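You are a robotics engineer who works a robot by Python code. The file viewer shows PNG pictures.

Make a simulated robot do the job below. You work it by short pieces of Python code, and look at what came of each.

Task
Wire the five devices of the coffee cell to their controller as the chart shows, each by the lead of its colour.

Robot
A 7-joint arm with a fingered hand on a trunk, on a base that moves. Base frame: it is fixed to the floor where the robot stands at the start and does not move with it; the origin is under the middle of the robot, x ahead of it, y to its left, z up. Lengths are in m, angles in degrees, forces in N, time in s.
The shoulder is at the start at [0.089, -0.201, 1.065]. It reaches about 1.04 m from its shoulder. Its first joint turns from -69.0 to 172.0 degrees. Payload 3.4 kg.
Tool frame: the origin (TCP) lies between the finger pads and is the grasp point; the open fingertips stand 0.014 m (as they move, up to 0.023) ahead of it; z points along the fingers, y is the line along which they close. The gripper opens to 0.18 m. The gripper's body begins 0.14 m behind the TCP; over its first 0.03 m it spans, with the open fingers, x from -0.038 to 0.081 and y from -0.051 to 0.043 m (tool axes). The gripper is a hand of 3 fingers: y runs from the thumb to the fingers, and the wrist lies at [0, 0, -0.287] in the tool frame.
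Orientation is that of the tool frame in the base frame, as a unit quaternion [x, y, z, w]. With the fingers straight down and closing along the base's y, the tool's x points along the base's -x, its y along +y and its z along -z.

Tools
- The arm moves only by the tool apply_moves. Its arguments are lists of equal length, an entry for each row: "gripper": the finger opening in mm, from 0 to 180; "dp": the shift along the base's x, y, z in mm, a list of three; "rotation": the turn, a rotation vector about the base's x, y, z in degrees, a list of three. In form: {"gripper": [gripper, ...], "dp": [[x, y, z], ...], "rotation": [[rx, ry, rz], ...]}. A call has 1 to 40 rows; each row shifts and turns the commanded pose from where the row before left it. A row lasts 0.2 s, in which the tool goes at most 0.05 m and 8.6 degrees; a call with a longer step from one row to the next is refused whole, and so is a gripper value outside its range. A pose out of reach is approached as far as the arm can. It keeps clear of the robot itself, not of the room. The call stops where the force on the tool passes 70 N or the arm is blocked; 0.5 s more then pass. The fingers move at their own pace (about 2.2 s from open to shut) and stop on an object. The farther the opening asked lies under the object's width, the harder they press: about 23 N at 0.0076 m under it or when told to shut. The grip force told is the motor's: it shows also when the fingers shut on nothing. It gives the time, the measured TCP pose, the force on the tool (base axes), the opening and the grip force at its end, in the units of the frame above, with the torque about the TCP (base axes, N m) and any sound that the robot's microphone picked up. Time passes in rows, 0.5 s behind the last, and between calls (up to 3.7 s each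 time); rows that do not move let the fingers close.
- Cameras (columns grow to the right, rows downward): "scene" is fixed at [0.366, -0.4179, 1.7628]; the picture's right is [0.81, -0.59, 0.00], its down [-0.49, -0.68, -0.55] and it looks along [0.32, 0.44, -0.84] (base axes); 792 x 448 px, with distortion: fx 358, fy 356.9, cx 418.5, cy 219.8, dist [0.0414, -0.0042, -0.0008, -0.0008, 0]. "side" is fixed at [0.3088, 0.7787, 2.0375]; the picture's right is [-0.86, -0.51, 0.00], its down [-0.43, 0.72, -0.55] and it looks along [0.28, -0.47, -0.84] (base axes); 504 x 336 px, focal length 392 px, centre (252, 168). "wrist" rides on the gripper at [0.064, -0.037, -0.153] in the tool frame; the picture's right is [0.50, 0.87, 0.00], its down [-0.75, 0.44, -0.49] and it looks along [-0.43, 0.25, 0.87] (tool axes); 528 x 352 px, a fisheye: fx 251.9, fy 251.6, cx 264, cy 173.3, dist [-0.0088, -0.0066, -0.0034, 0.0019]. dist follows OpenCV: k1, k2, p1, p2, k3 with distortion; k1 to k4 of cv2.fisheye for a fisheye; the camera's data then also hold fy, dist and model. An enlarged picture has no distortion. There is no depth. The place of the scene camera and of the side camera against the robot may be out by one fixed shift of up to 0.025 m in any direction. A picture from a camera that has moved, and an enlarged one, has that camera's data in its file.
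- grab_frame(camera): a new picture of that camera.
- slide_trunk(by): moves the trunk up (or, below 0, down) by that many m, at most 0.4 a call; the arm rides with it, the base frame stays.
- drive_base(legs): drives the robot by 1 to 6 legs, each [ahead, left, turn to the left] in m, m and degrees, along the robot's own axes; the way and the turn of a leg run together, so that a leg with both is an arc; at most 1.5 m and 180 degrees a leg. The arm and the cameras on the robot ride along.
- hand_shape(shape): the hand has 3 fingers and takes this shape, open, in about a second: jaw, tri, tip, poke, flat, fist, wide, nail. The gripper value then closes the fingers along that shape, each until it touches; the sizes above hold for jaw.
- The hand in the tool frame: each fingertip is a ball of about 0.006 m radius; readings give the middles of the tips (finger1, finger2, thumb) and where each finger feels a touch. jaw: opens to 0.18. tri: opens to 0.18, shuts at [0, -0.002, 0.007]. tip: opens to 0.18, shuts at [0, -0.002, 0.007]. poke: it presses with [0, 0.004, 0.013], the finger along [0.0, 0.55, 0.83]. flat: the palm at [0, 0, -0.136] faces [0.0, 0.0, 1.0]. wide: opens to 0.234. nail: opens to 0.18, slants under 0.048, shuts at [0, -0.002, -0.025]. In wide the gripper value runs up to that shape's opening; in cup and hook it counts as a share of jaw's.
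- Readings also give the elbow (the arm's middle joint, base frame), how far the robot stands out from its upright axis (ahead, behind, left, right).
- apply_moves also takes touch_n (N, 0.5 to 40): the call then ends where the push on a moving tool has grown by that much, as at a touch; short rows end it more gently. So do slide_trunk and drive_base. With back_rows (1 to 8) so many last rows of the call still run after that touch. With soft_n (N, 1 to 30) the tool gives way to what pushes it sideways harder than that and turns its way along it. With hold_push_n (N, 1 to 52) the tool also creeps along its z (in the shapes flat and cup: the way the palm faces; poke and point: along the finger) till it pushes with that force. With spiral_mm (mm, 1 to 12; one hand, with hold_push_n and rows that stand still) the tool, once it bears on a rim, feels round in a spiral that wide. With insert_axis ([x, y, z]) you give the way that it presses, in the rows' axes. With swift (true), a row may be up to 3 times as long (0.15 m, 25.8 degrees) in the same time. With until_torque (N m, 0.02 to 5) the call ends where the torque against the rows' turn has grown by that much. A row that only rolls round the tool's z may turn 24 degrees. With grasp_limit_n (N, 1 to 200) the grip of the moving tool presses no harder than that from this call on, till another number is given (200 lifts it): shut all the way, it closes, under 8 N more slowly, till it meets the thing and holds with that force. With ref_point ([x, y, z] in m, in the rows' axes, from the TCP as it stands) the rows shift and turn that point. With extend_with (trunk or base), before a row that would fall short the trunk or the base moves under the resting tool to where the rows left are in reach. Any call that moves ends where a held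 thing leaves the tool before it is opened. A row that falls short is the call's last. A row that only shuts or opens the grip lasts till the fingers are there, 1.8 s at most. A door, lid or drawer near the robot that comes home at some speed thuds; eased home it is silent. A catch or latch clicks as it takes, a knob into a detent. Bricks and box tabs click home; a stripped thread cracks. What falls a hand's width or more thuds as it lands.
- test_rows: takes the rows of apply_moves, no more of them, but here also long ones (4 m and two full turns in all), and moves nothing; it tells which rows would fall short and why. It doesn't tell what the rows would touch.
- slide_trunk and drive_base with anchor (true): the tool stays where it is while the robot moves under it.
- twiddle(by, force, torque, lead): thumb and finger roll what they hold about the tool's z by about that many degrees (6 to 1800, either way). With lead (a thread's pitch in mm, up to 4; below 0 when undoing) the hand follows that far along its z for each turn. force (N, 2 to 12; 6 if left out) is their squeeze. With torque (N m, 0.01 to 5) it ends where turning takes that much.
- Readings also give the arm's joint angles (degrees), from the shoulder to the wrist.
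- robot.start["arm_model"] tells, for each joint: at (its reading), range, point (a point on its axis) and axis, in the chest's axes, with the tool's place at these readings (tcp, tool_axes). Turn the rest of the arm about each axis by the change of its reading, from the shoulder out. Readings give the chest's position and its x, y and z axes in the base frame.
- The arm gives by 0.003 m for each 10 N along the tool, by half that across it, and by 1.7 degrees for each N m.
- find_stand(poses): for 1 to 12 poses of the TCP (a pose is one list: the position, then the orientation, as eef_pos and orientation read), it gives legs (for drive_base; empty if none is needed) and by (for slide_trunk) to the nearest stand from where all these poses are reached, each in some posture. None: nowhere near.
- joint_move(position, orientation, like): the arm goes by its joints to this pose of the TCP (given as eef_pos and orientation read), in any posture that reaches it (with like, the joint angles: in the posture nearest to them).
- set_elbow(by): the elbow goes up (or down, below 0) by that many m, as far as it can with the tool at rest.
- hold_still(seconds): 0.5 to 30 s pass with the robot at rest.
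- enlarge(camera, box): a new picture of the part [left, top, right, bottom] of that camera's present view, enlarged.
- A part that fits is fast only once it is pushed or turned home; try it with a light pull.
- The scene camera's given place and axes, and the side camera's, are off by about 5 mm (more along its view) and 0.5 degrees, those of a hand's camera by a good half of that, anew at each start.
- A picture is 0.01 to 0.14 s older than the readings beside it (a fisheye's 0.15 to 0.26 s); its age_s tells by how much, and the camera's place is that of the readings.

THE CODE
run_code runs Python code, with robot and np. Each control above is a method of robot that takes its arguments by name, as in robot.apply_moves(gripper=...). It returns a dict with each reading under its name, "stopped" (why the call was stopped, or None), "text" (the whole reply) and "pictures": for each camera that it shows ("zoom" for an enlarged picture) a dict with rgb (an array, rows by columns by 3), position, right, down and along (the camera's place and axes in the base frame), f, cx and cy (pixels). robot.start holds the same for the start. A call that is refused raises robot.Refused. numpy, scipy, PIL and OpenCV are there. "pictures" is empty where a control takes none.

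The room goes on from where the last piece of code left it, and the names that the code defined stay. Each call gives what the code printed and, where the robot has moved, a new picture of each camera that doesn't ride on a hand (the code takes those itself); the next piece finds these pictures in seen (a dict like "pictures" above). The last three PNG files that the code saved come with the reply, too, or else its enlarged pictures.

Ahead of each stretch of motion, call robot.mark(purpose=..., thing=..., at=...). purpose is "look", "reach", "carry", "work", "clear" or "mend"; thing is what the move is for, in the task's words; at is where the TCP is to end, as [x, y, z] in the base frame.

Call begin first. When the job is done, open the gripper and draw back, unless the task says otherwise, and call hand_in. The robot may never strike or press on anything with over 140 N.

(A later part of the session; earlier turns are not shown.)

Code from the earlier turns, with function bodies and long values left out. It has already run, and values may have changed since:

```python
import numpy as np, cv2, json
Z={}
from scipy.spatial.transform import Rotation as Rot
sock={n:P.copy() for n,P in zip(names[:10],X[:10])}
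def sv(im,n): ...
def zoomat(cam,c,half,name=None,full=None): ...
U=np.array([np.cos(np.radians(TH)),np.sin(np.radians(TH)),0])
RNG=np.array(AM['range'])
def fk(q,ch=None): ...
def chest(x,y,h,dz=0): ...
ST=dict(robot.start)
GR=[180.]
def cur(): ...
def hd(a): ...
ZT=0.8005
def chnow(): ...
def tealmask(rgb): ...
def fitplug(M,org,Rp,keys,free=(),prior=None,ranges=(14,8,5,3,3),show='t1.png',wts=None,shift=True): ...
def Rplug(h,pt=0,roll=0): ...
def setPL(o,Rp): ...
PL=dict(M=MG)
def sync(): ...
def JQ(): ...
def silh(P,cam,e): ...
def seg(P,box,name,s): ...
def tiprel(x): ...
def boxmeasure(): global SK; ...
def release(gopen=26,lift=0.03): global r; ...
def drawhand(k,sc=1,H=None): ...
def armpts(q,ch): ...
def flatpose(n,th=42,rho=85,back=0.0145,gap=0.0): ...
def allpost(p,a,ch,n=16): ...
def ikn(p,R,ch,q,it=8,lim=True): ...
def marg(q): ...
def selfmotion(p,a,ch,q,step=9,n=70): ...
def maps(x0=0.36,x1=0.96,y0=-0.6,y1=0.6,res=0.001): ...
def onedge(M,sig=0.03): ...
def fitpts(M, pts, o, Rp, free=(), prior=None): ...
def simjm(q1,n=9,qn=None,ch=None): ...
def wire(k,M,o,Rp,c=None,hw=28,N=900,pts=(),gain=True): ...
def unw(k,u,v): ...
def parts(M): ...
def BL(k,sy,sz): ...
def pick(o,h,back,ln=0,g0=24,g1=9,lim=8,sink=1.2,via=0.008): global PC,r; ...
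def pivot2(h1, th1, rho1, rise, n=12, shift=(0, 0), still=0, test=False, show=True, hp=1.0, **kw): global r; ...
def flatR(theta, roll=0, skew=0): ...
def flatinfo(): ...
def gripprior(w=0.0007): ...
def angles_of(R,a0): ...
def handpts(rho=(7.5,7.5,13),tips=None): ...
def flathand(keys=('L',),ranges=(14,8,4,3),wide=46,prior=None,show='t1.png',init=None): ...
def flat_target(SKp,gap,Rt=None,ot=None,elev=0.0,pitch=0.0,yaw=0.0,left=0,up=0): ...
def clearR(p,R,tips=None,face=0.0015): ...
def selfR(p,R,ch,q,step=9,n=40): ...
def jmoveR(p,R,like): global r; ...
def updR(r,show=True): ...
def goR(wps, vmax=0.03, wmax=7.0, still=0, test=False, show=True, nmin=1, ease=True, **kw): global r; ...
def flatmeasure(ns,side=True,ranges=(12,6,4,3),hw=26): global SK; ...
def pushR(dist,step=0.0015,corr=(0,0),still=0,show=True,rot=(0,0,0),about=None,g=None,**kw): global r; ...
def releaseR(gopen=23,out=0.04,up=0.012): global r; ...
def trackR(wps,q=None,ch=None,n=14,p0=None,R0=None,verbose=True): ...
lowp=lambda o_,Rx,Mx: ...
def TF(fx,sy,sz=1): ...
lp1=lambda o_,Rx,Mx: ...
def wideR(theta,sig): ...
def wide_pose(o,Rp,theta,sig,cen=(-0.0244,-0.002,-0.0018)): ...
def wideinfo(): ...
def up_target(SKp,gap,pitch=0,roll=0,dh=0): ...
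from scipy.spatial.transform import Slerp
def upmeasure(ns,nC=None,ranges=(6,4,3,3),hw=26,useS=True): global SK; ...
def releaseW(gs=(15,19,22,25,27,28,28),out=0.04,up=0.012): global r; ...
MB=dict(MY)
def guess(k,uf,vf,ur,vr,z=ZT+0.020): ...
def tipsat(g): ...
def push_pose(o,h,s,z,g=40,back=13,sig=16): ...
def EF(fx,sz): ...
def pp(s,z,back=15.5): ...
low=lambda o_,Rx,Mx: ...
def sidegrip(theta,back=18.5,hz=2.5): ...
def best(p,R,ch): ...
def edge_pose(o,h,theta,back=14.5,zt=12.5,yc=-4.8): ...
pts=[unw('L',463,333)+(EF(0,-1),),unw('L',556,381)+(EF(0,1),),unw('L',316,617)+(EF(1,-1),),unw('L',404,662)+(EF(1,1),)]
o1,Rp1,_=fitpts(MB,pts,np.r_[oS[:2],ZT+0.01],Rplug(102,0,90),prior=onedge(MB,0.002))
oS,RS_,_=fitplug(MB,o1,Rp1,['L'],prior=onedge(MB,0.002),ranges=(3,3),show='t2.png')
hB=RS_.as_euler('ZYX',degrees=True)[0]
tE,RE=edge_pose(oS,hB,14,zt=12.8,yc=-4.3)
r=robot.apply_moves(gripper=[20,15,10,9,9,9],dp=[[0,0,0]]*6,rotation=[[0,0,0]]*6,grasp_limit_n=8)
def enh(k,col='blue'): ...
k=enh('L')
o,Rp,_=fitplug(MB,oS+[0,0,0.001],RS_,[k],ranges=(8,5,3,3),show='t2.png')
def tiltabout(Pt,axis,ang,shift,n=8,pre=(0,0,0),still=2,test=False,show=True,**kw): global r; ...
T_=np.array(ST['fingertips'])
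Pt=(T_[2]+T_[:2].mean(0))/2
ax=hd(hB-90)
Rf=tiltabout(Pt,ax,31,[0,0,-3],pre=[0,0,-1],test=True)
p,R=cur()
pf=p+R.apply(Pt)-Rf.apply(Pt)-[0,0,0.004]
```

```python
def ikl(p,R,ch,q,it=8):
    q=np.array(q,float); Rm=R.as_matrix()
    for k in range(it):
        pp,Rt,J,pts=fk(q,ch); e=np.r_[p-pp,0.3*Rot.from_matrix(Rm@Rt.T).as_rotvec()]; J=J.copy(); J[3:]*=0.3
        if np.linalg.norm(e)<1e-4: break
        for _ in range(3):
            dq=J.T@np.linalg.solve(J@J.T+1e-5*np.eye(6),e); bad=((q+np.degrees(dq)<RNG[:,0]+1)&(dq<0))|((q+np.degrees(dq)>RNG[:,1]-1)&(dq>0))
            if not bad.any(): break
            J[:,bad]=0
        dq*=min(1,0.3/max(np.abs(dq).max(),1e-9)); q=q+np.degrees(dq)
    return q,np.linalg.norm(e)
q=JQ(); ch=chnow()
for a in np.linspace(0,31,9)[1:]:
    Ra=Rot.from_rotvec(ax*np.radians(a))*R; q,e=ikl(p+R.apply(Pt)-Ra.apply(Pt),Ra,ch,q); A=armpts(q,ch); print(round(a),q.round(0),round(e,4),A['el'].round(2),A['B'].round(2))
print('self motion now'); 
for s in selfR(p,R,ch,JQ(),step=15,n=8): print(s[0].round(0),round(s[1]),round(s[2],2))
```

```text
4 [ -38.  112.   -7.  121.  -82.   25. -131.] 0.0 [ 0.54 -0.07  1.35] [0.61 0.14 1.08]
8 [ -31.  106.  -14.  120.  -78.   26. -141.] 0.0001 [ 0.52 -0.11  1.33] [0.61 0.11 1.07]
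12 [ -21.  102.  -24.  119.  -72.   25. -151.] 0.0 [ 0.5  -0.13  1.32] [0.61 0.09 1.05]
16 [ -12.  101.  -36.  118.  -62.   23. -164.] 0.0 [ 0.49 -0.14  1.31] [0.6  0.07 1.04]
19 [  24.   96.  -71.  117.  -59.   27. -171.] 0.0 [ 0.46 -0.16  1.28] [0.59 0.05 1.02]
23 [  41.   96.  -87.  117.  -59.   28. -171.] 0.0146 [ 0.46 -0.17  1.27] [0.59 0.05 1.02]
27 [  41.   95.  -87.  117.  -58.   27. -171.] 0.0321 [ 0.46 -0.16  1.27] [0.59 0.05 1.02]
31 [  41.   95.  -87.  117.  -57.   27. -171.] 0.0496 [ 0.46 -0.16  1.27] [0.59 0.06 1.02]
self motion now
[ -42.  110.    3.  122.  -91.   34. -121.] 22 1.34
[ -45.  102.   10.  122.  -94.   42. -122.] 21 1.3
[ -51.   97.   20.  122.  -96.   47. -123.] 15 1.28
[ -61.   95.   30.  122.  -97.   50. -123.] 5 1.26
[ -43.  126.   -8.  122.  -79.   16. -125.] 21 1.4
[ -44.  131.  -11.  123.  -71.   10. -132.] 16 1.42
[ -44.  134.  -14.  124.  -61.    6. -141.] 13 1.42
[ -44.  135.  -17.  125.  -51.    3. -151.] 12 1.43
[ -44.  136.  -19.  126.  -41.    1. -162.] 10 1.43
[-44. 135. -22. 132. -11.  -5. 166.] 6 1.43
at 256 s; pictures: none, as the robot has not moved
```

```python
def simtilt(q,ch,ang,lean,yaw=0,n=16):
    q=np.array(q,float); mg=99; step=0
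    for t_ in np.linspace(0,1,n+1)[1:]:
        Ra=Rot.from_euler('z',yaw*t_,degrees=True)*Rot.from_rotvec(hd(hB)*np.radians(lean*t_))*Rot.from_rotvec(ax*np.radians(ang*t_))*R
        q1,e=ikn(p+R.apply(Pt)-Ra.apply(Pt),Ra,ch,q,8); step=max(step,np.abs(q1-q).max()); q=q1; mg=min(mg,marg(q))
    return q.round(0),round(mg),round(step,1),round(armpts(q,ch)['el'][2],2)
S_=selfR(p,R,ch,JQ(),step=15,n=8)
for q0_ in (JQ(),S_[0][0],S_[1][0],S_[4][0],S_[5][0]):
    print('from',q0_.round(0))
    for lean in (-20,-10,0,10): print('  lean',lean,simtilt(q0_,ch,31,lean))
print('final self-motion')
for seed in ([13,97,-72,116,-14,23,-220],[0,100,-40,116,-140,-20,-90]):
    for s in selfR(pf,Rf,ch,seed,step=20,n=12): print(s[0].round(0),round(s[1]),round(s[2],2),round(s[3],2))
    print()
```

```text
from [ -42.  119.   -3.  123.  -87.   25. -120.]
  lean -20 (array([  89.,  106., -147.,  123.,  -20.,   11., -239.]), -67, np.float64(18.5), np.float64(1.24))
  lean -10 (array([  45.,   99., -106.,  123.,   -6.,   14., -239.]), -67, np.float64(10.7), np.float64(1.28))
  lean 0 (array([  14.,   98.,  -73.,  117.,  -15.,   23., -219.]), -47, np.float64(7.5), np.float64(1.29))
  lean 10 (array([  -4.,   95.,  -50.,  110.,  -24.,   34., -201.]), -29, np.float64(8.3), np.float64(1.27))
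from [ -42.  110.    3.  122.  -91.   34. -121.]
  lean -20 (array([  89.,  106., -147.,  123.,  -20.,   11., -239.]), -67, np.float64(18.5), np.float64(1.24))
  lean -10 (array([  45.,   99., -106.,  123.,   -6.,   14., -239.]), -67, np.float64(10.7), np.float64(1.28))
  lean 0 (array([  14.,   98.,  -73.,  117.,  -15.,   23., -219.]), -47, np.float64(7.5), np.float64(1.29))
  lean 10 (array([  -4.,   95.,  -51.,  110.,  -24.,   34., -201.]), -29, np.float64(5.8), np.float64(1.27))
from [ -45.  102.   10.  122.  -94.   42. -122.]
  lean -20 (array([ -50.,   44.,   26.,  116.,  -82.,   49., -190.]), -18, np.float64(22.0), np.float64(1.08))
  lean -10 (array([ -48.,   51.,   24.,  113.,  -79.,   54., -181.]), -9, np.float64(10.9), np.float64(1.09))
  lean 0 (array([ -43.,   57.,   20.,  108.,  -75.,   58., -174.]), -2, np.float64(9.8), np.float64(1.1))
  lean 10 (array([ -37.,   63.,   13.,  103.,  -68.,   62., -170.]), 2, np.float64(6.3), np.float64(1.11))
from [ -43.  126.   -8.  122.  -79.   16. -125.]
  lean -20 (array([  89.,  106., -147.,  123.,  -20.,   11., -239.]), -67, np.float64(18.5), np.float64(1.24))
  lean -10 (array([  45.,   99., -106.,  123.,   -6.,   14., -239.]), -67, np.float64(10.6), np.float64(1.28))
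  lean 0 (array([  14.,   98.,  -73.,  117.,  -15.,   23., -219.]), -47, np.float64(7.4), np.float64(1.29))
  lean 10 (array([  -5.,   95.,  -50.,  110.,  -23.,   34., -201.]), -29, np.float64(6.2), np.float64(1.27))
from [ -44.  131.  -11.  123.  -71.   10. -132.]
  lean -20 (array([  89.,  106., -147.,  123.,  -20.,   11., -239.]), -67, np.float64(18.5), np.float64(1.24))
  lean -10 (array([  45.,   99., -106.,  123.,   -6.,   14., -239.]), -67, np.float64(10.6), np.float64(1.28))
  lean 0 (array([  14.,   98.,  -72.,  117.,  -14.,   23., -219.]), -47, np.float64(7.3), np.float64(1.29))
  lean 10 (array([  -5.,   95.,  -49.,  110.,  -23.,   34., -202.]), -30, np.float64(5.9), np.float64(1.27))
final self-motion
[ 27.  96. -84. 115. -19.  24. 145.] 27 1.28 0.18
[ 41.  96. -97. 115. -23.  25. 148.] 24 1.27 0.18
[  55.   96. -110.  114.  -27.   26.  152.] 20 1.26 0.17
[  70.   97. -123.  113.  -31.   28.  155.] 17 1.25 0.17
[  84.   98. -135.  113.  -36.   29.  159.] 12 1.24 0.17
[  98.   99. -147.  112.  -41.   32.  164.] 0 1.23 0.17
[ -0.  98. -61. 118.  -7.  22. 134.] 26 1.29 0.18
[-12. 101. -51. 120.   2.  20. 126.] 24 1.3 0.19
[-21. 103. -44. 122.  13.  19. 116.] 22 1.32 0.2
[-28. 107. -39. 124.  26.  19. 104.] 20 1.33 0.21
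[-34. 111. -35. 126.  40.  20.  93.] 18 1.35 0.21
[-40. 116. -31. 128.  54.  23.  82.] 16 1.36 0.22
[-47. 124. -29. 129.  66.  30.  73.] 15 1.38 0.23
[-54. 133. -28. 130.  76.  40.  67.] 12 1.39 0.24
[-61. 144. -30. 130.  83.  52.  64.] 3 1.38 0.24

[-22. 104. -24. 124. 156. -19. -14.] 8 1.33 0.26
[-12. 101. -33. 125. 146. -20.  -5.] 18 1.31 0.26
[  1.  99. -44. 127. 138. -21.   2.] 17 1.3 0.26
[ 14.  98. -56. 127. 132. -22.   7.] 17 1.3 0.26
[ 28.  97. -69. 128. 128. -23.  10.] 16 1.29 0.26
[ 42.  97. -82. 128. 124. -24.  13.] 16 1.28 0.26
[ 56.  97. -96. 128. 121. -26.  15.] 16 1.27 0.26
[  71.   98. -109.  129.  118.  -27.   17.] 15 1.26 0.26
[  85.   99. -122.  129.  115.  -29.   19.] 15 1.25 0.26
[  99.  102. -135.  129.  111.  -33.   22.] 12 1.23 0.26
[ -46.  119.  -13.  114. -150.  -27.  -61.] 14 1.36 0.24
[ -51.  125.  -15.  111. -137.  -32.  -72.] 15 1.37 0.23
[ -56.  132.  -18.  110. -125.  -40.  -82.] 10 1.37 0.22
[ -61.  140.  -22.  109. -113.  -49.  -89.] 5 1.37 0.22
at 256 s; pictures: none, as the robot has not moved
```

```python
def simpath(q,ch,p0,R0_,wps,n=12):
    out=[]; q=np.array(q,float)
    for p1,R1 in wps:
        sl=Slerp([0,1],Rot.concatenate([R0_,R1])); mg=99; step=0; low=9; er=0
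        for t_ in np.linspace(0,1,n+1)[1:]:
            q1,e=ikn(p0*(1-t_)+np.array(p1)*t_,sl(t_),ch,q,8); step=max(step,np.abs(q1-q).max()); q=q1; mg=min(mg,marg(q)); low=min(low,armpts(q,ch)['B'][2]-ZT); er=max(er,e)
        out.append((q.round(0),round(mg),round(step),round(low,3),round(er,3))); p0,R0_=np.array(p1),R1
    return out
bx,by,bh=ST['robot x, y, heading']
def ride(p_,R_,x,y,h):
    bx,by,bh=ST['robot x, y, heading']; Rz=Rot.from_euler('z',h-bh,degrees=True); return Rz.apply(p_-[bx,by,0])+[x,y,0],Rz*R_
Rt_,ot_=sidegrip(42,back=15,hz=2); tF,RF=flat_target(sock['SCREEN'],-0.0088,Rt_,ot_,elev=3,pitch=-2)
ql=simpath(JQ(),chnow(),p,R,[(p+[0,0,0.06],R)])[0][0]
for (x,y,h) in [(0.23,-0.14,35.8),(0.24,-0.2,35.8),(0.24,-0.2,20),(0.23,-0.14,10)]:
    ch=chest(x,y,h,0.2); p0,R0r=ride(p+[0,0,0.06],R,x,y,h); print('stand',x,y,h,p0.round(2))
    for hp in (6,35,60,85):
        P=np.array([0.76,-0.32,ZT+0.014]); Ra=Rplug(hp,0,90)*flatR(14).inv(); Rb=Rplug(hp,0,90)*flatR(45).inv()
        o_=simpath(ql,ch,p0,R0r,[(P-Ra.apply(Pt),Ra),(P-Rb.apply(Pt),Rb),(tF-0.06*U+[0,0,0.08],RF),(tF,RF)])
        print('  hp',hp,[(a[1],a[2]) for a in o_],o_[1][0],o_[-1][0],o_[-1][3],o_[-1][4])
```

```text
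stand 0.23 -0.14 35.8 [ 0.67 -0.18  0.88]
  hp 6 [(10, 20), (-29, 7), (-128, 16), (-128, 2)] [  28.   99.  -78.  147. -193.   70.   33.] [  40.   85. -112.   86. -287.   83.  181.] 0.052 0.0
  hp 35 [(10, 21), (-31, 7), (-30, 10), (-10, 3)] [  80.  120. -120.  137. -195.   21.    0.] [ 142.  122. -157.   72. -170.  -59.   48.] 0.104 0.0
  hp 60 [(11, 21), (-11, 11), (-9, 6), (-22, 2)] [ 108.  132. -142.  113.  -46.   23. -183.] [ 145.  130. -169.   76.   12.   57. -145.] 0.016 0.0
  hp 85 [(11, 22), (-51, 8), (-49, 6), (-24, 5)] [  82.  113. -129.  106.  -11.   34. -223.] [  85.   78. -169.   86.   84.   93. -181.] 0.055 0.0
stand 0.24 -0.2 35.8 [ 0.68 -0.24  0.88]
  hp 6 [(8, 19), (-23, 5), (-122, 15), (-124, 2)] [   8.   89.  -50.  149. -187.   80.   25.] [  13.   86.  -80.   95. -288.   74.  174.] 0.06 0.0
  hp 35 [(10, 19), (-43, 8), (-128, 19), (-126, 2)] [  35.  104.  -85.  145. -207.   45.   22.] [  50.   86. -118.   95. -285.   76.  174.] 0.061 0.0
  hp 60 [(10, 20), (19, 7), (26, 9), (38, 2)] [  62.  110. -105.  121. -138.   -8.  -66.] [  44.   85. -107.   73. -111.  -77.   16.] 0.072 0.0
  hp 85 [(11, 20), (-48, 9), (-46, 7), (-34, 11)] [  82.  110. -129.  113.  -13.   25. -220.] [  94.   76. -174.   96.   85.   88. -188.] 0.063 0.0
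stand 0.24 -0.2 20 [ 0.65 -0.36  0.88]
  hp 6 [(10, 17), (-12, 5), (-17, 17), (-27, 3)] [ -76.  120.   39.  144. -176.   83.   32.] [ -93.  112.   35.   73. -110.  -71.   16.] 0.073 0.0
  hp 35 [(10, 16), (2, 5), (-63, 31), (-63, 2)] [ -44.   78.   19.  135. -162.   34.  -35.] [-129.  104.   90.   75. -132.  -57.   24.] 0.081 0.0
  hp 60 [(11, 17), (24, 4), (14, 12), (-20, 4)] [ -23.  104.  -18.  117. -114.   -8.  -86.] [ -86.  118.   19.   72. -100.  -78.   14.] 0.071 0.0
  hp 85 [(11, 17), (-23, 8), (-33, 11), (-9, 10)] [ -44.   88.    8.  108.  -34.   28. -195.] [  -1.   68.  -34.   90.   35.   44. -164.] 0.035 0.0
stand 0.23 -0.14 10 [ 0.6  -0.37  0.88]
  hp 6 [(10, 16), (-12, 6), (-84, 89), (-83, 2)] [ -72.  118.   40.  139. -176.   70.   22.] [-143.  114.  124.   70. -166.  -52.   47.] 0.103 0.0
  hp 35 [(11, 16), (0, 7), (3, 53), (-21, 2)] [ -61.   96.   35.  129. -164.   25.  -26.] [ -87.  128.   20.   61. -103.  -79.   24.] 0.081 0.0
  hp 60 [(11, 16), (-18, 21), (-28, 14), (-34, 2)] [ -77.   93.   38.  115.  -26.    7. -190.] [-100.  115.   45.   84.   64.   63. -174.] 0.046 0.0
  hp 85 [(12, 16), (-30, 6), (-31, 9), (-35, 2)] [ -75.  101.   40.  100.  -25.   34. -202.] [-101.  115.   46.   83.   63.   63. -173.] 0.046 0.0
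at 256 s; pictures: none, as the robot has not moved
```

```python
print(fk(JQ(),chnow())[0],cur()[0],fk(JQ(),chest(bx,by,bh,0.2))[0])
for P in ([0.665,0.03],[0.60,0.20],[0.53,0.255]):
  P=np.r_[P,ZT+0.014]
  for hp in (20,35,50,65,80):
    Ra=Rplug(hp,0,90)*flatR(14).inv(); Rb=Rplug(hp,0,90)*flatR(45).inv(); pb=P-Rb.apply(Pt)
    o_=simpath(JQ(),chnow(),p,R,[(p+[0,0,0.03],R),(P-Ra.apply(Pt)+[0,0,0.02],Ra),(P-Ra.apply(Pt),Ra),(pb,Rb),(pb+[0,0,0.08],Rb)])
    s=''
    for (x,y,h) in [(0.23,-0.16,35.8),(0.24,-0.22,35.8)]:
        p0,R0r=ride(pb+[0,0,0.08],Rb,x,y,h); o2=simpath(o_[-1][0],chest(x,y,h,0.2),p0,R0r,[(tF-0.06*U+[0,0,0.06],RF),(tF,RF)]); s+=' | %s %s B%.3f'%([(a[1],a[2]) for a in o2],o2[-1][0],o2[-1][3])
    print(P[:2],hp,[(a[1],a[2]) for a in o_[1:4]],o_[3][0],s)
```

```text
[0.5291 0.2553 0.8224] [0.5321 0.2555 0.8207] [0.4978 0.2324 0.7716]
[0.665 0.03 ] 20 [(20, 7), (24, 0), (21, 7)] [-32. 116. -59. 118. -59. -53. -94.]  | [(19, 12), (29, 1)] [  -5.   83.  -52.   67. -119.  -76.   23.] B0.080 | [(19, 11), (36, 1)] [  -6.   84.  -48.   76. -118.  -69.   16.] B0.073
[0.665 0.03 ] 35 [(20, 7), (29, 0), (9, 11)] [  98.  130. -138.  109.  -66.   10. -143.]  | [(-3, 21), (-14, 2)] [ 152.  139. -161.   75.   -8.   56. -133.] B0.005 | [(-6, 21), (-15, 1)] [ 153.  143. -162.   84.  -12.   47. -133.] B0.005
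[0.665 0.03 ] 50 [(20, 7), (32, 0), (-16, 9)] [  94.  125. -139.  106.  -29.   18. -188.]  | [(-13, 14), (-28, 2)] [ 141.  123. -175.   82.   26.   55. -156.] B0.026 | [(-13, 14), (-28, 2)] [ 143.  127. -175.   91.   24.   46. -159.] B0.029
[0.665 0.03 ] 65 [(20, 7), (20, 0), (-43, 7)] [  79.  115. -133.  100.   -5.   29. -215.]  | [(-37, 11), (-50, 9)] [ 139.  103. -197.   87.   58.   68. -175.] B0.047 | [(-37, 11), (-46, 5)] [ 139.  104. -193.   97.   60.   60. -182.] B0.056
[0.665 0.03 ] 80 [(3, 7), (3, 0), (-57, 6)] [  54.  106. -116.   93.    6.   42. -229.]  | [(-53, 11), (-13, 1)] [  60.   85. -133.   89.   75.   82. -181.] B0.055 | [(-53, 11), (-21, 1)] [  63.   85. -131.   98.   77.   75. -189.] B0.063
[0.6 0.2] 20 [(16, 12), (17, 1), (-19, 6)] [ -27.   91.  -21.  145. -183.   65.   14.]  | [(-123, 27), (-126, 2)] [   5.   86.  -73.   88. -290.   77.  180.] B0.053 | [(-120, 25), (-123, 1)] [   5.   86.  -69.   98. -287.   71.  173.] B0.062
[0.6 0.2] 35 [(18, 9), (18, 0), (-29, 7)] [  -6.  100.  -47.  143. -193.   48.   16.]  | [(-127, 30), (-125, 2)] [  31.   86. -101.   89. -288.   79.  179.] B0.054 | [(-123, 28), (-122, 1)] [  32.   86.  -97.   98. -286.   73.  172.] B0.063
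[0.6 0.2] 50 [(19, 6), (21, 0), (-32, 10)] [  24.  103.  -74.  137. -196.   26.    6.]  | [(-50, 33), (-21, 2)] [ 145.  130. -150.   78. -185.  -54.   57.] B0.110 | [(-49, 32), (-22, 2)] [ 146.  132. -152.   88. -186.  -45.   55.] B0.109
[0.6 0.2] 65 [(20, 4), (24, 0), (24, 4)] [  -2.  105.  -58.  116. -112.  -16.  -85.]  | [(22, 17), (30, 1)] [   4.   84.  -63.   67. -117.  -77.   22.] B0.080 | [(21, 16), (37, 1)] [   4.   84.  -60.   76. -116.  -71.   15.] B0.072
[0.6 0.2] 80 [(20, 1), (27, 0), (-44, 12)] [  69.  104. -126.  117.   -7.   15. -216.]  | [(-40, 18), (-19, 3)] [  86.   80. -165.   89.   82.   88. -183.] B0.057 | [(-39, 18), (-22, 3)] [  93.   79. -168.   98.   83.   83. -190.] B0.065
[0.53  0.255] 20 [(7, 15), (4, 0), (-29, 5)] [ -95.  121.   37.  151. -184.   94.   36.]  | [(-118, 39), (-130, 2)] [ -25.   84.  -39.   88. -294.   74.  181.] B0.052 | [(-116, 37), (-127, 2)] [ -25.   84.  -36.   97. -291.   67.  174.] B0.060
[0.53  0.255] 35 [(8, 12), (8, 1), (-29, 6)] [ -85.  100.   28.  151. -193.   68.   14.]  | [(-28, 23), (-4, 3)] [ -39.   69.    7.   71. -148.  -62.   35.] B0.092 | [(-25, 21), (1, 3)] [ -39.   67.    9.   80. -148.  -53.   31.] B0.088
[0.53  0.255] 50 [(10, 10), (10, 1), (-33, 8)] [ -22.   98.  -34.  147. -197.   45.    7.]  | [(-125, 33), (-125, 2)] [  11.   86.  -80.   88. -289.   78.  180.] B0.054 | [(-122, 31), (-123, 1)] [  12.   86.  -76.   98. -287.   71.  172.] B0.062
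[0.53  0.255] 65 [(12, 7), (12, 1), (-32, 11)] [   8.  101.  -60.  141. -196.   23.   -3.]  | [(-61, 41), (-22, 2)] [ 146.  130. -150.   78. -186.  -54.   58.] B0.110 | [(-61, 39), (-24, 2)] [ 146.  133. -151.   88. -188.  -45.   57.] B0.110
[0.53  0.255] 80 [(16, 4), (16, 0), (16, 4)] [ -14.  104.  -42.  122. -127.  -10.  -80.]  | [(16, 16), (30, 1)] [   1.   84.  -59.   67. -118.  -77.   23.] B0.080 | [(16, 15), (36, 1)] [   1.   84.  -56.   76. -117.  -70.   16.] B0.072
at 256 s; pictures: none, as the robot has not moved
```

```python
CH2=chnow(); B2_=list(ST['robot x, y, heading'])
def chest2(x,y,h):
    Rz=Rot.from_euler('z',h-B2_[2],degrees=True).as_matrix(); return Rz@CH2[0],Rz@(CH2[1]-[B2_[0],B2_[1],0])+[x,y,0]
for P in ([0.665,0.03],[0.68,0.0]):
  P=np.r_[P,ZT+0.014]
  for hp in (6,14,22):
    Ra=Rplug(hp,0,90)*flatR(14).inv(); Rb=Rplug(hp,0,90)*flatR(45).inv(); pb=P-Rb.apply(Pt)
    o_=simpath(JQ(),chnow(),p,R,[(p+[0,0,0.03],R),(P-Ra.apply(Pt)+[0,0,0.02],Ra),(P-Ra.apply(Pt),Ra),(pb,Rb),(pb+[0,0,0.08],Rb)])
    print(P[:2],hp,[(a[1],a[2]) for a in o_[1:4]],o_[2][0],o_[3][0])
    for (x,y,h) in [(0.22,-0.10,35.8),(0.23,-0.16,35.8),(0.24,-0.22,35.8)]:
        p0,R0r=ride(pb+[0,0,0.08],Rb,x,y,h); o2=simpath(o_[-1][0],chest2(x,y,h),p0,R0r,[(tF-0.06*U+[0,0,0.06],RF),(tF,RF)]); print('     ',x,y,p0.round(2),[(a[1],a[2]) for a in o2],o2[-1][0],'B',o2[-1][3],o2[-1][4])
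```

```text
[0.665 0.03 ] 6 [(19, 8), (18, 1), (2, 19)] [-30. 129. -40. 111. -87.   2. -36.] [-64. 134. -44. 126. -38. -73. -77.]
      0.22 -0.1 [ 0.78 -0.37  0.9 ] [(6, 9), (21, 3)] [ -24.   76.  -26.   55. -139.  -71.   38.] B 0.096 0.0
      0.23 -0.16 [ 0.79 -0.43  0.9 ] [(6, 8), (19, 3)] [ -28.   77.  -21.   66. -137.  -63.   32.] B 0.089 0.0
      0.24 -0.22 [ 0.8  -0.49  0.9 ] [(6, 8), (16, 3)] [ -29.   75.  -17.   75. -136.  -55.   26.] B 0.084 0.0
[0.665 0.03 ] 14 [(20, 7), (22, 1), (13, 9)] [-22. 125. -46. 111. -69.   3. -67.] [-48. 122. -51. 121. -50. -62. -89.]
      0.22 -0.1 [ 0.79 -0.37  0.9 ] [(14, 11), (31, 2)] [ -16.   78.  -40.   54. -133.  -73.   37.] B 0.094 0.0
      0.23 -0.16 [ 0.8  -0.43  0.9 ] [(14, 10), (34, 2)] [ -18.   79.  -36.   65. -130.  -66.   29.] B 0.087 0.0
      0.24 -0.22 [ 0.81 -0.49  0.9 ] [(14, 9), (35, 2)] [ -19.   79.  -33.   74. -129.  -58.   23.] B 0.08 0.0
[0.665 0.03 ] 22 [(20, 7), (25, 0), (23, 6)] [-14. 121. -51. 110. -65.   7. -84.] [-26. 114. -63. 116. -63. -50. -95.]
      0.22 -0.1 [ 0.79 -0.37  0.9 ] [(20, 13), (33, 2)] [  -6.   79.  -54.   53. -128.  -75.   35.] B 0.093 0.0
      0.23 -0.16 [ 0.8  -0.43  0.9 ] [(20, 12), (38, 2)] [  -8.   81.  -51.   65. -126.  -68.   28.] B 0.085 0.0
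      0.24 -0.22 [ 0.81 -0.49  0.9 ] [(20, 11), (40, 1)] [  -8.   81.  -48.   73. -124.  -61.   21.] B 0.078 0.0
[0.68 0.  ] 6 [(20, 8), (23, 0), (15, 8)] [-19. 123. -50. 108. -63.   5. -69.] [-47. 122. -51. 121. -44. -61. -86.]
      0.22 -0.1 [ 0.8 -0.4  0.9] [(14, 11), (32, 2)] [ -13.   79.  -44.   54. -131.  -74.   36.] B 0.093 0.0
      0.23 -0.16 [ 0.81 -0.46  0.9 ] [(14, 10), (35, 2)] [ -15.   80.  -41.   65. -129.  -67.   29.] B 0.086 0.0
      0.24 -0.22 [ 0.82 -0.52  0.9 ] [(14, 9), (37, 2)] [ -16.   79.  -37.   74. -127.  -59.   22.] B 0.08 0.0
[0.68 0.  ] 14 [(20, 8), (26, 0), (24, 6)] [-12. 120. -55. 107. -59.   8. -84.] [-25. 114. -64. 116. -56. -50. -93.]
      0.22 -0.1 [ 0.8 -0.4  0.9] [(20, 13), (33, 2)] [  -3.   80.  -58.   53. -127.  -76.   35.] B 0.092 0.0
      0.23 -0.16 [ 0.81 -0.46  0.9 ] [(20, 12), (39, 2)] [  -4.   81.  -55.   64. -125.  -69.   27.] B 0.085 0.0
      0.24 -0.22 [ 0.82 -0.52  0.9 ] [(20, 11), (41, 1)] [  -4.   81.  -53.   73. -123.  -62.   21.] B 0.078 0.0
[0.68 0.  ] 22 [(20, 8), (28, 0), (30, 4)] [ -5. 117. -59. 106. -57.  11. -97.] [ 10. 110. -88. 111. -71. -35. -96.]
      0.22 -0.1 [ 0.8 -0.4  0.9] [(25, 20), (34, 2)] [  13.   80.  -80.   52. -120.  -79.   33.] B 0.091 0.0
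      0.23 -0.16 [ 0.81 -0.46  0.9 ] [(25, 18), (40, 2)] [  14.   82.  -78.   64. -120.  -71.   26.] B 0.083 0.0
      0.24 -0.22 [ 0.82 -0.52  0.9 ] [(25, 16), (46, 2)] [  15.   82.  -76.   73. -118.  -65.   19.] B 0.076 0.0
at 256 s; pictures: none, as the robot has not moved
```

```python
hp=22; Rpl=Rplug(hp,0,90); Ra=Rpl*PL['R'].inv(); P=np.array([0.665,0.03,ZT+0.0144+0.005]); ta=P-Ra.apply(Pt); p,R=cur(); sl=Slerp([0,1],Rot.concatenate([R,Ra]))
robot.mark(purpose='carry',thing='blue lead plug to ORDER SCREEN socket',at=[float(x) for x in ta])
goR([(p+[0,0,0.012],R,None),(p+[0.015,-0.025,0.035],sl(0.12),None),(ta+[-0.015,0.03,0.02],sl(0.9),None),(ta,Ra,None)],vmax=0.025,wmax=6.5,still=2)
def bluehand(ranges=(8,5,3,3),wide=50,prior=None,hw=30):
    sync(); p,R=cur(); o=p+R.apply(PL['o']); Rp=R*PL['R']; Z['L']=zoomat('wrist',o-Rp.apply([0.012,0,0]),wide)
    o,Rp,_=fitplug(PL['M'],o,Rp,[enh('L')],ranges=ranges,prior=prior,show=None); setPL(o,Rp); sv(wire('L',PL['M'],o,Rp,hw=hw),'t1.png')
    print('lowest over bench %.1f'%((min((o+Rp.apply(P_))[:,2].min() for P_ in parts(PL['M']))-ZT)*1000)); return o,Rp
o,Rp=bluehand(); flatinfo()
```

```text
stopped: None
clock: 260.6
eef_pos: [0.6644, 0.0256, 0.8256]
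ft_force: [0.1, 0.1, -0.7]
mean force: [0.11, -0.09, -0.23]
moment: [0.0, -0.01, 0.01]
opening: 0.0161
grasp_force: 8.2
fingertips: [[0.0061, 0.0061, 0.0044], [-0.0057, 0.0057, 0.0049], [0.0003, -0.0137, 0.0055]]
touch: [[0.0043, 0.0031, 0.0051], [-0.0041, 0.0034, 0.0075], [0.0, -0.0096, 0.0062]]
joint angles: [-7.5, 119.3, -55.4, 110.7, -61.7, 9.9, -89.0]
elbow: [0.4745, -0.1048, 1.4244]
robot x, y, heading: [0.0968, 0.2989, 35.8]
B over bench 0.304 A 0.306
sync: moved [-0.2  0.1 -2.9] deg 0.13
front [0.6775 0.0354 0.8141] heading 21.5 pitch 0.8 width axis rise 89.2 pts [76] med res 0.20 offs mm [] {}
tool: front [13.4597 -3.7813 12.2148] theta 12.8 skew 0.5 | tips behind front [ 8.8 20.2 14.4] tips above axis [6.  2.9 3.6]
lowest over bench 3.3
theta 12.8 skew 0.5 roll -1.9 | hand elevation with the plug flat -1.9
tips in plug frame (ahead,width,thick) [[-8.8, 5.7, 10.1], [-20.2, 2.6, 9.7], [-14.4, 4.0, -9.7]]
at 261 s; pictures: scene, side, t1.png
```

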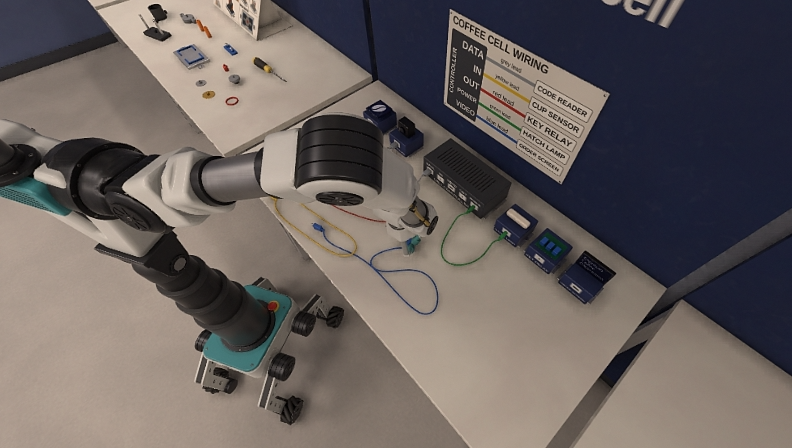

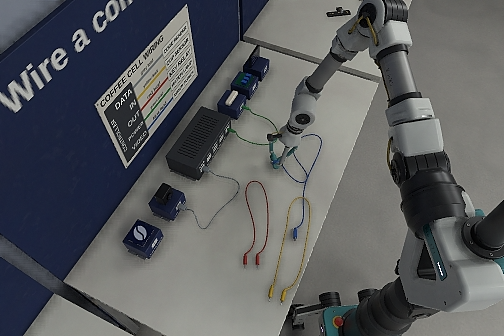

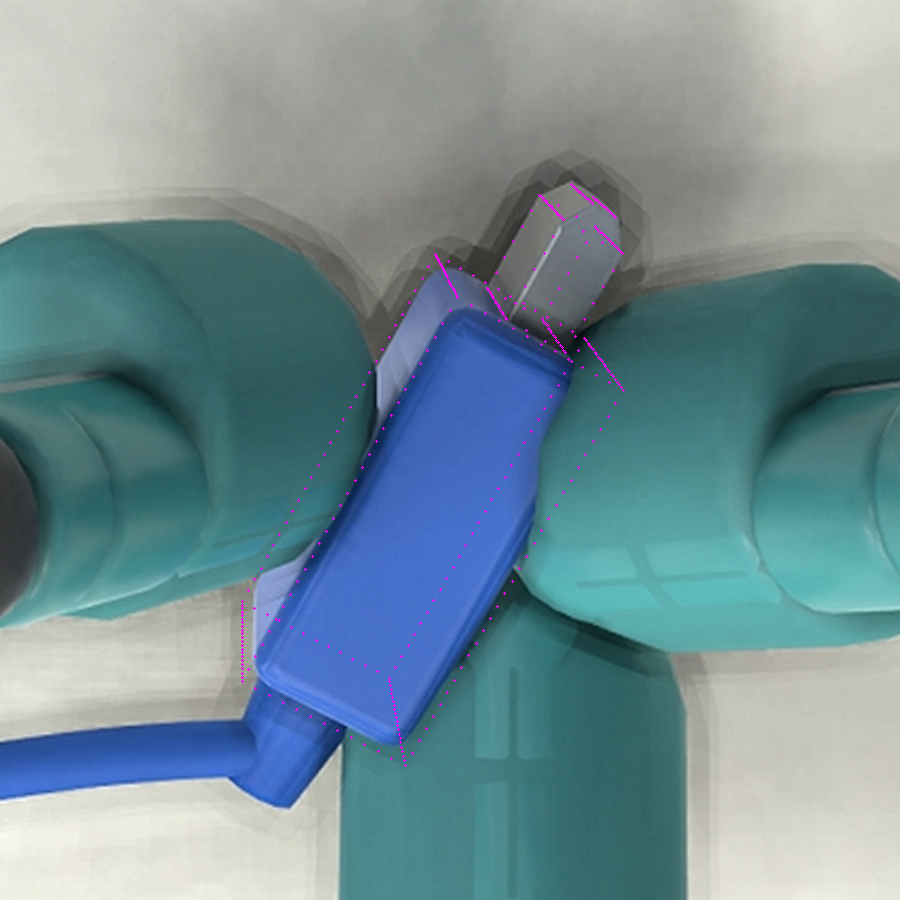

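```python
p,R=cur(); robot.mark(purpose='work',thing='turn the blue plug in the fingers for its socket',at=[float(x) for x in p-[0,0,0.007]])
r=robot.apply_moves(gripper=[9]*5,dp=[[0,0,-1.5]]*5,rotation=[[0,0,0]]*5,touch_n=1.5); updR(r)
ax=hd(hp-90); tiltabout(Pt,ax,32,[0,0,-2.6],n=10,pre=[0,0,-0.6],grasp_limit_n=3.5)
o,Rp=bluehand() if False else (None,None)
sync(); p,R=cur(); Rp=Rplug(hp,3,90); o=p+R.apply(Pt)-Rp.apply([-0.0144,0.0015,0]); Z['L']=zoomat('wrist',o-Rp.apply([0.012,0,0]),50); sv(wire('L',MB,o,Rp,hw=30),'t1.png')
```

```text
stopped: stopped in row 5: the force on the tool changed by as much as was asked; the commanded pose now lies on the row's line, as far along as the tool got
clock: 262.3
eef_pos: [0.666, 0.0261, 0.8197]
ft_force: [0.2, -0.8, 1.0]
moment: [0.01, 0.0, 0.0]
opening: 0.0161
grasp_force: 7.7
fingertips: [[0.0061, 0.0061, 0.0044], [-0.0057, 0.0057, 0.0049], [0.0003, -0.0137, 0.0055]]
touch: [[0.0053, 0.0034, 0.0054], [-0.0036, 0.0022, 0.0072], [0.0001, -0.0093, 0.0062]]
joint angles: [-8.5, 118.8, -54.7, 110.3, -62.0, 9.6, -88.6]
elbow: [0.4768, -0.1047, 1.4219]
robot x, y, heading: [0.0967, 0.2989, 35.8]
B over bench 0.300 A 0.301
stopped: None
clock: 265.0
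eef_pos: [0.6608, 0.024, 0.8164]
ft_force: [-0.1, 0.1, 3.4]
mean force: [-0.11, -0.63, 3.12]
moment: [-0.04, 0.01, 0.0]
opening: 0.0155
grasp_force: 3.4
fingertips: [[0.0083, 0.0066, 0.0063], [-0.0047, 0.0069, 0.0054], [-0.0001, -0.0146, 0.0067]]
touch: [[0.0081, 0.0024, 0.0063], [-0.008, 0.0039, 0.0049], [-0.0004, -0.0095, 0.0066]]
joint angles: [-10.7, 110.9, -73.8, 115.4, -66.9, -44.4, -96.5]
elbow: [0.4801, -0.1297, 1.3686]
robot x, y, heading: [0.0967, 0.2989, 35.8]
B over bench 0.213 A 0.219
sync: moved [ 0.1  1.  -1.9] deg 0.15
at 265 s; pictures: scene, side, t1.png
```

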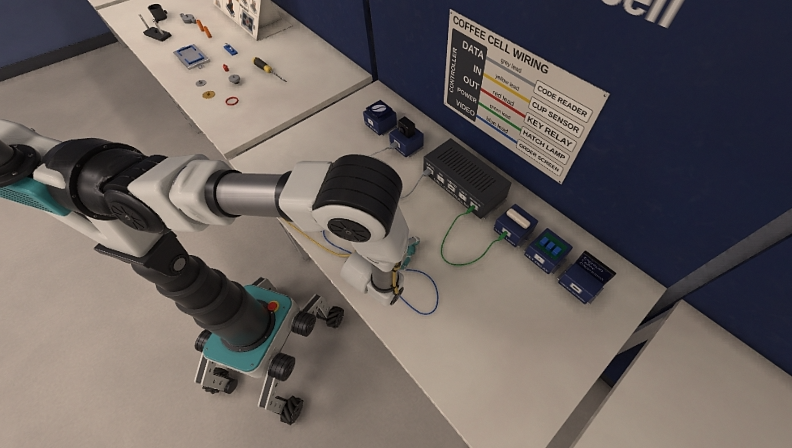

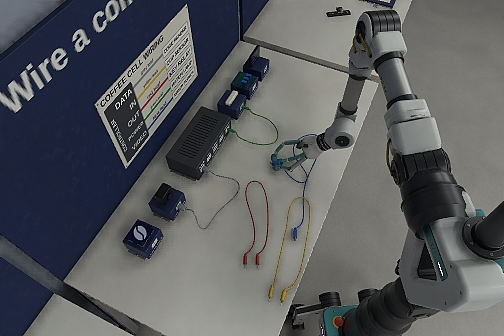

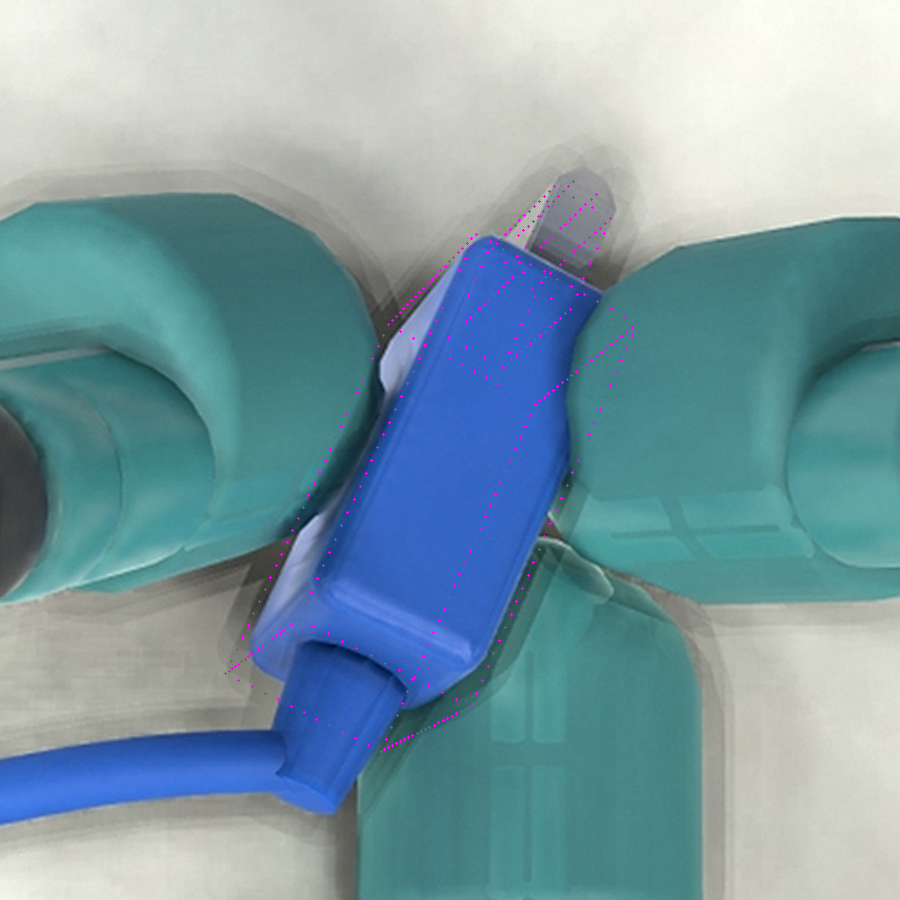

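```python
o,Rp,_=fitplug(MB,o+0.001*hd(hp),Rp,[enh('L')],ranges=(10,6,3,3),show='t2.png'); setPL(o,Rp); flatinfo(); sv(wire('L',MB,o,Rp,hw=30),'t1.png')
tF,RF=flat_target(sock['SCREEN'],-0.0088,elev=3,pitch=-2); print(tF,clearR(tF,RF))
```

```text
front [0.6771 0.0357 0.8105] heading 21.3 pitch 1.1 width axis rise 88.3 pts [70] med res 0.33 offs mm [] {}
tool: front [10.4325 -3.3756 16.4804] theta 44.4 skew 1.7 | tips behind front [ 8.3 18.2 14.7] tips above axis [ 5.8 -2.7 -0.4]
theta 44.4 skew 1.7 roll -2.7 | hand elevation with the plug flat -3.1
tips in plug frame (ahead,width,thick) [[-8.3, 5.3, 10.5], [-18.2, -3.2, 10.7], [-14.7, 0.1, -10.8]]
[ 0.9172 -0.3699  0.8375] {'SCREEN': (4.2, 0), 'table': -0.6, 'palm': -7.0, 'wrist': -5.6}
at 265 s; pictures: t2.png, t1.png
```

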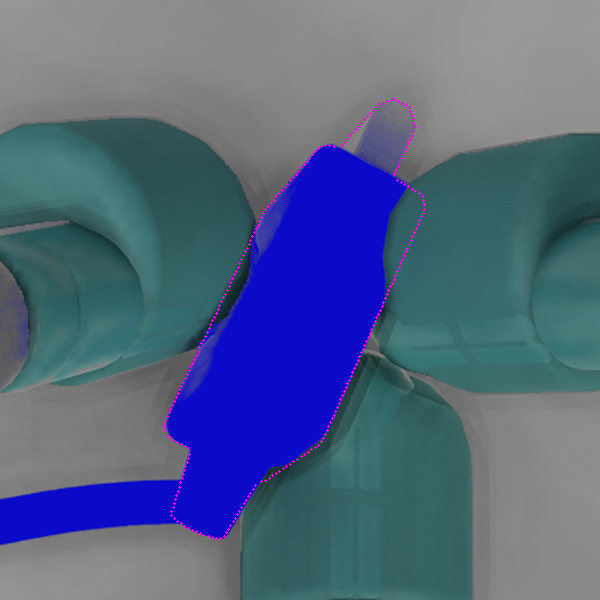

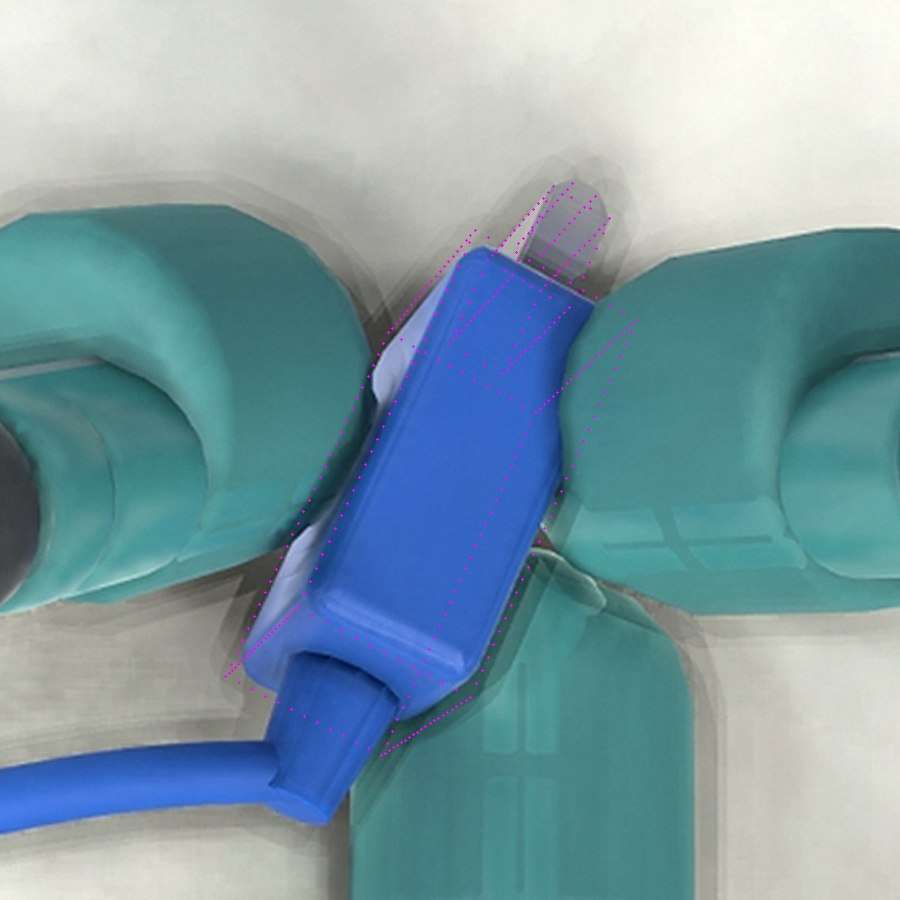

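```python
p,R=cur(); T_=np.array(ST['fingertips']); Pt=(T_[2]+T_[:2].mean(0))/2
tiltabout(Pt,R.apply([1,0,0]),-8,[0,0,-0.4],n=4,still=0,show=False,grasp_limit_n=2.5)
r=robot.apply_moves(gripper=[9]*5,dp=[[0,0,0],[0,0,0],[0,0,1.5],[0,0,5],[0,0,8]],rotation=[[0,0,0]]*5,grasp_limit_n=11); updR(r)
PL['R']=Rot.from_euler('x',4,degrees=True)*PL['R']; o,Rp=bluehand(ranges=(10,6,3,3)); flatinfo()
```

```text
B over bench 0.204 A 0.218
stopped: None
clock: 267.9
eef_pos: [0.6622, 0.0271, 0.8288]
ft_force: [0.5, 0.6, 0.1]
moment: [-0.01, -0.03, 0.0]
opening: 0.013
grasp_force: 10.9
fingertips: [[0.006, 0.0066, 0.0051], [-0.0047, 0.0065, 0.0048], [0.0001, -0.0127, 0.007]]
touch: [[0.0039, 0.0047, 0.0046], [-0.0019, 0.0033, 0.0059], [0.0001, -0.0096, 0.0065]]
joint angles: [-12.0, 111.8, -73.0, 123.6, -50.9, -50.9, -111.4]
elbow: [0.4797, -0.127, 1.3767]
robot x, y, heading: [0.0967, 0.2989, 35.8]
B over bench 0.220 A 0.233
sync: moved [ 0.4 -1.4  0.4] deg 0.34
front [0.6796 0.034  0.8253] heading 15.8 pitch 2.3 width axis rise 82.4 pts [70] med res 0.45 offs mm [] {}
tool: front [10.4803 -3.0574 15.9357] theta 43.5 skew 1.8 | tips behind front [10.4 18.4 14. ] tips above axis [ 4.8 -2.4 -0.7]
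lowest over bench 13.4
theta 43.5 skew 1.8 roll -3.4 | hand elevation with the plug flat -3.7
tips in plug frame (ahead,width,thick) [[-10.4, 4.2, 10.3], [-18.4, -3.0, 10.0], [-14.0, -0.1, -9.2]]
at 268 s; pictures: scene, side, t1.png
```

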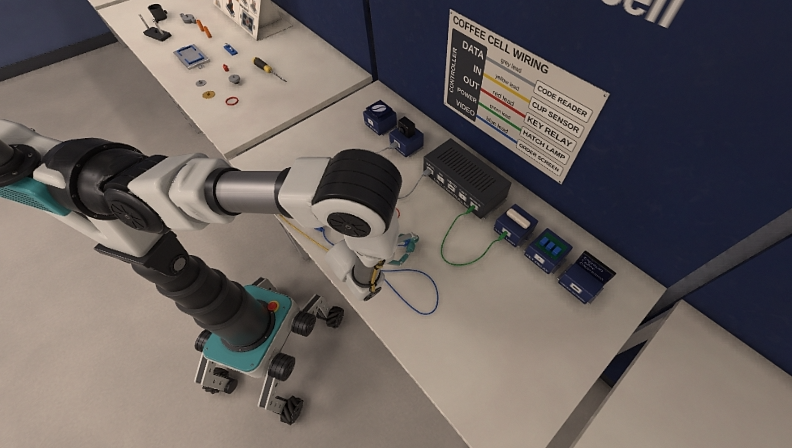

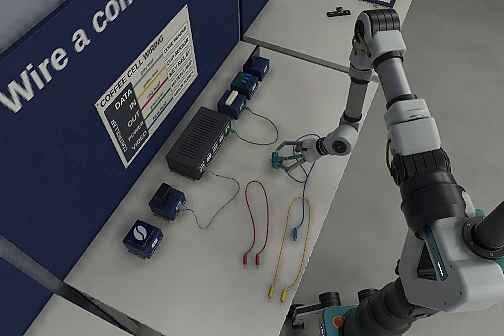

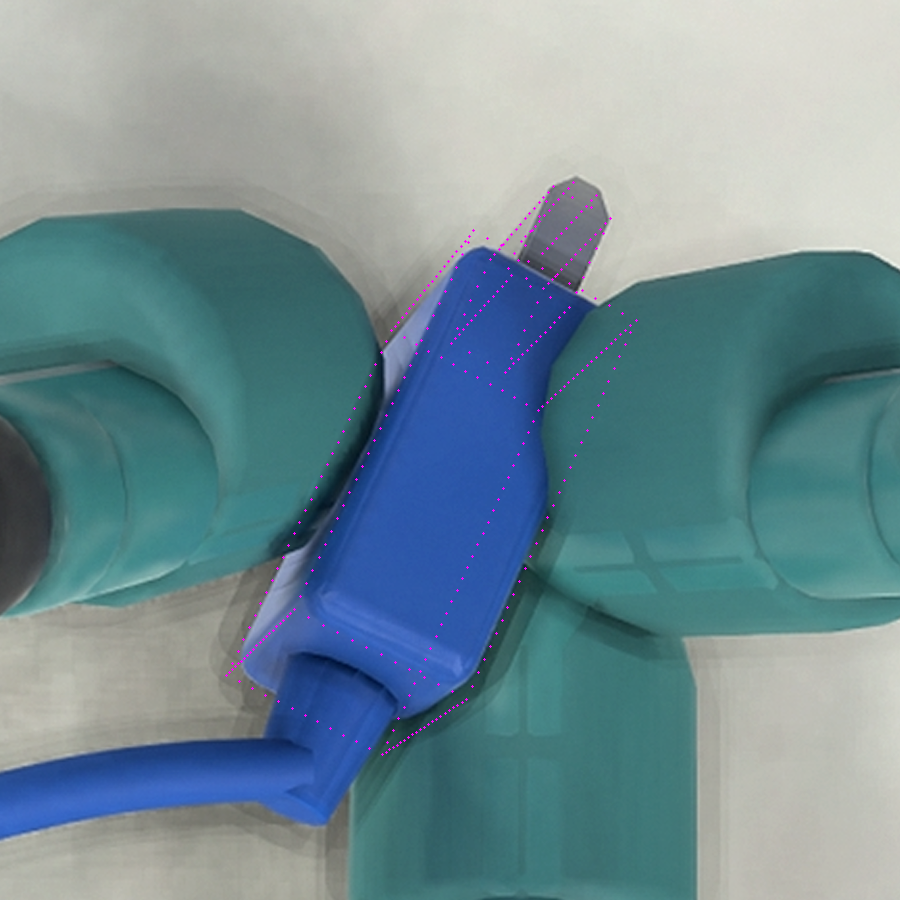

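```python
p,R=cur(); tF,RF=flat_target(sock['SCREEN'],-0.0088,elev=5,pitch=-5); print(tF,clearR(tF,RF),'hand elevation',-np.degrees(np.arcsin(RF.apply([0,0,1])[2])))
for (x,y,h) in [(0.22,-0.10,35.8),(0.225,-0.13,35.8),(0.23,-0.16,35.8)]:
    ql=simpath(JQ(),chnow(),p,R,[(p+[0,0,0.06],R)])[0][0]
    p0,R0r=ride(p+[0,0,0.06],R,x,y,h); o2=simpath(ql,chest2(x,y,h),p0,R0r,[(tF-0.06*U+[0,0,0.05],RF),(tF,RF)]); print(x,y,p0.round(2),[(a[1],a[2],a[3]) for a in o2],o2[-1][0],o2[-1][4])
print(np.degrees((RF*R.inv()).magnitude()))
sv(cv2.resize(robot.grab_frame(camera='scene')['pictures']['scene']['rgb'],None,fx=2,fy=2,interpolation=cv2.INTER_CUBIC),'t1.png')
```

```text
[ 0.9176 -0.3698  0.8393] {'SCREEN': (5.4, 0), 'table': 4.4, 'palm': 2.1, 'wrist': 6.5} hand elevation 3.368291870759784
0.22 -0.1 [ 0.79 -0.37  0.89] [(21, 17, np.float64(0.132)), (34, 2, np.float64(0.091))] [   8.   81.  -74.   55. -120.  -77.   33.] 0.0
0.225 -0.13 [ 0.79 -0.4   0.89] [(20, 16, np.float64(0.128)), (37, 2, np.float64(0.087))] [   8.   82.  -72.   61. -120.  -73.   30.] 0.0
0.23 -0.16 [ 0.8  -0.43  0.89] [(20, 16, np.float64(0.124)), (41, 1, np.float64(0.084))] [   8.   82.  -71.   66. -119.  -70.   26.] 0.0
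93.10899029196399
at 268 s; pictures: t1.png
```

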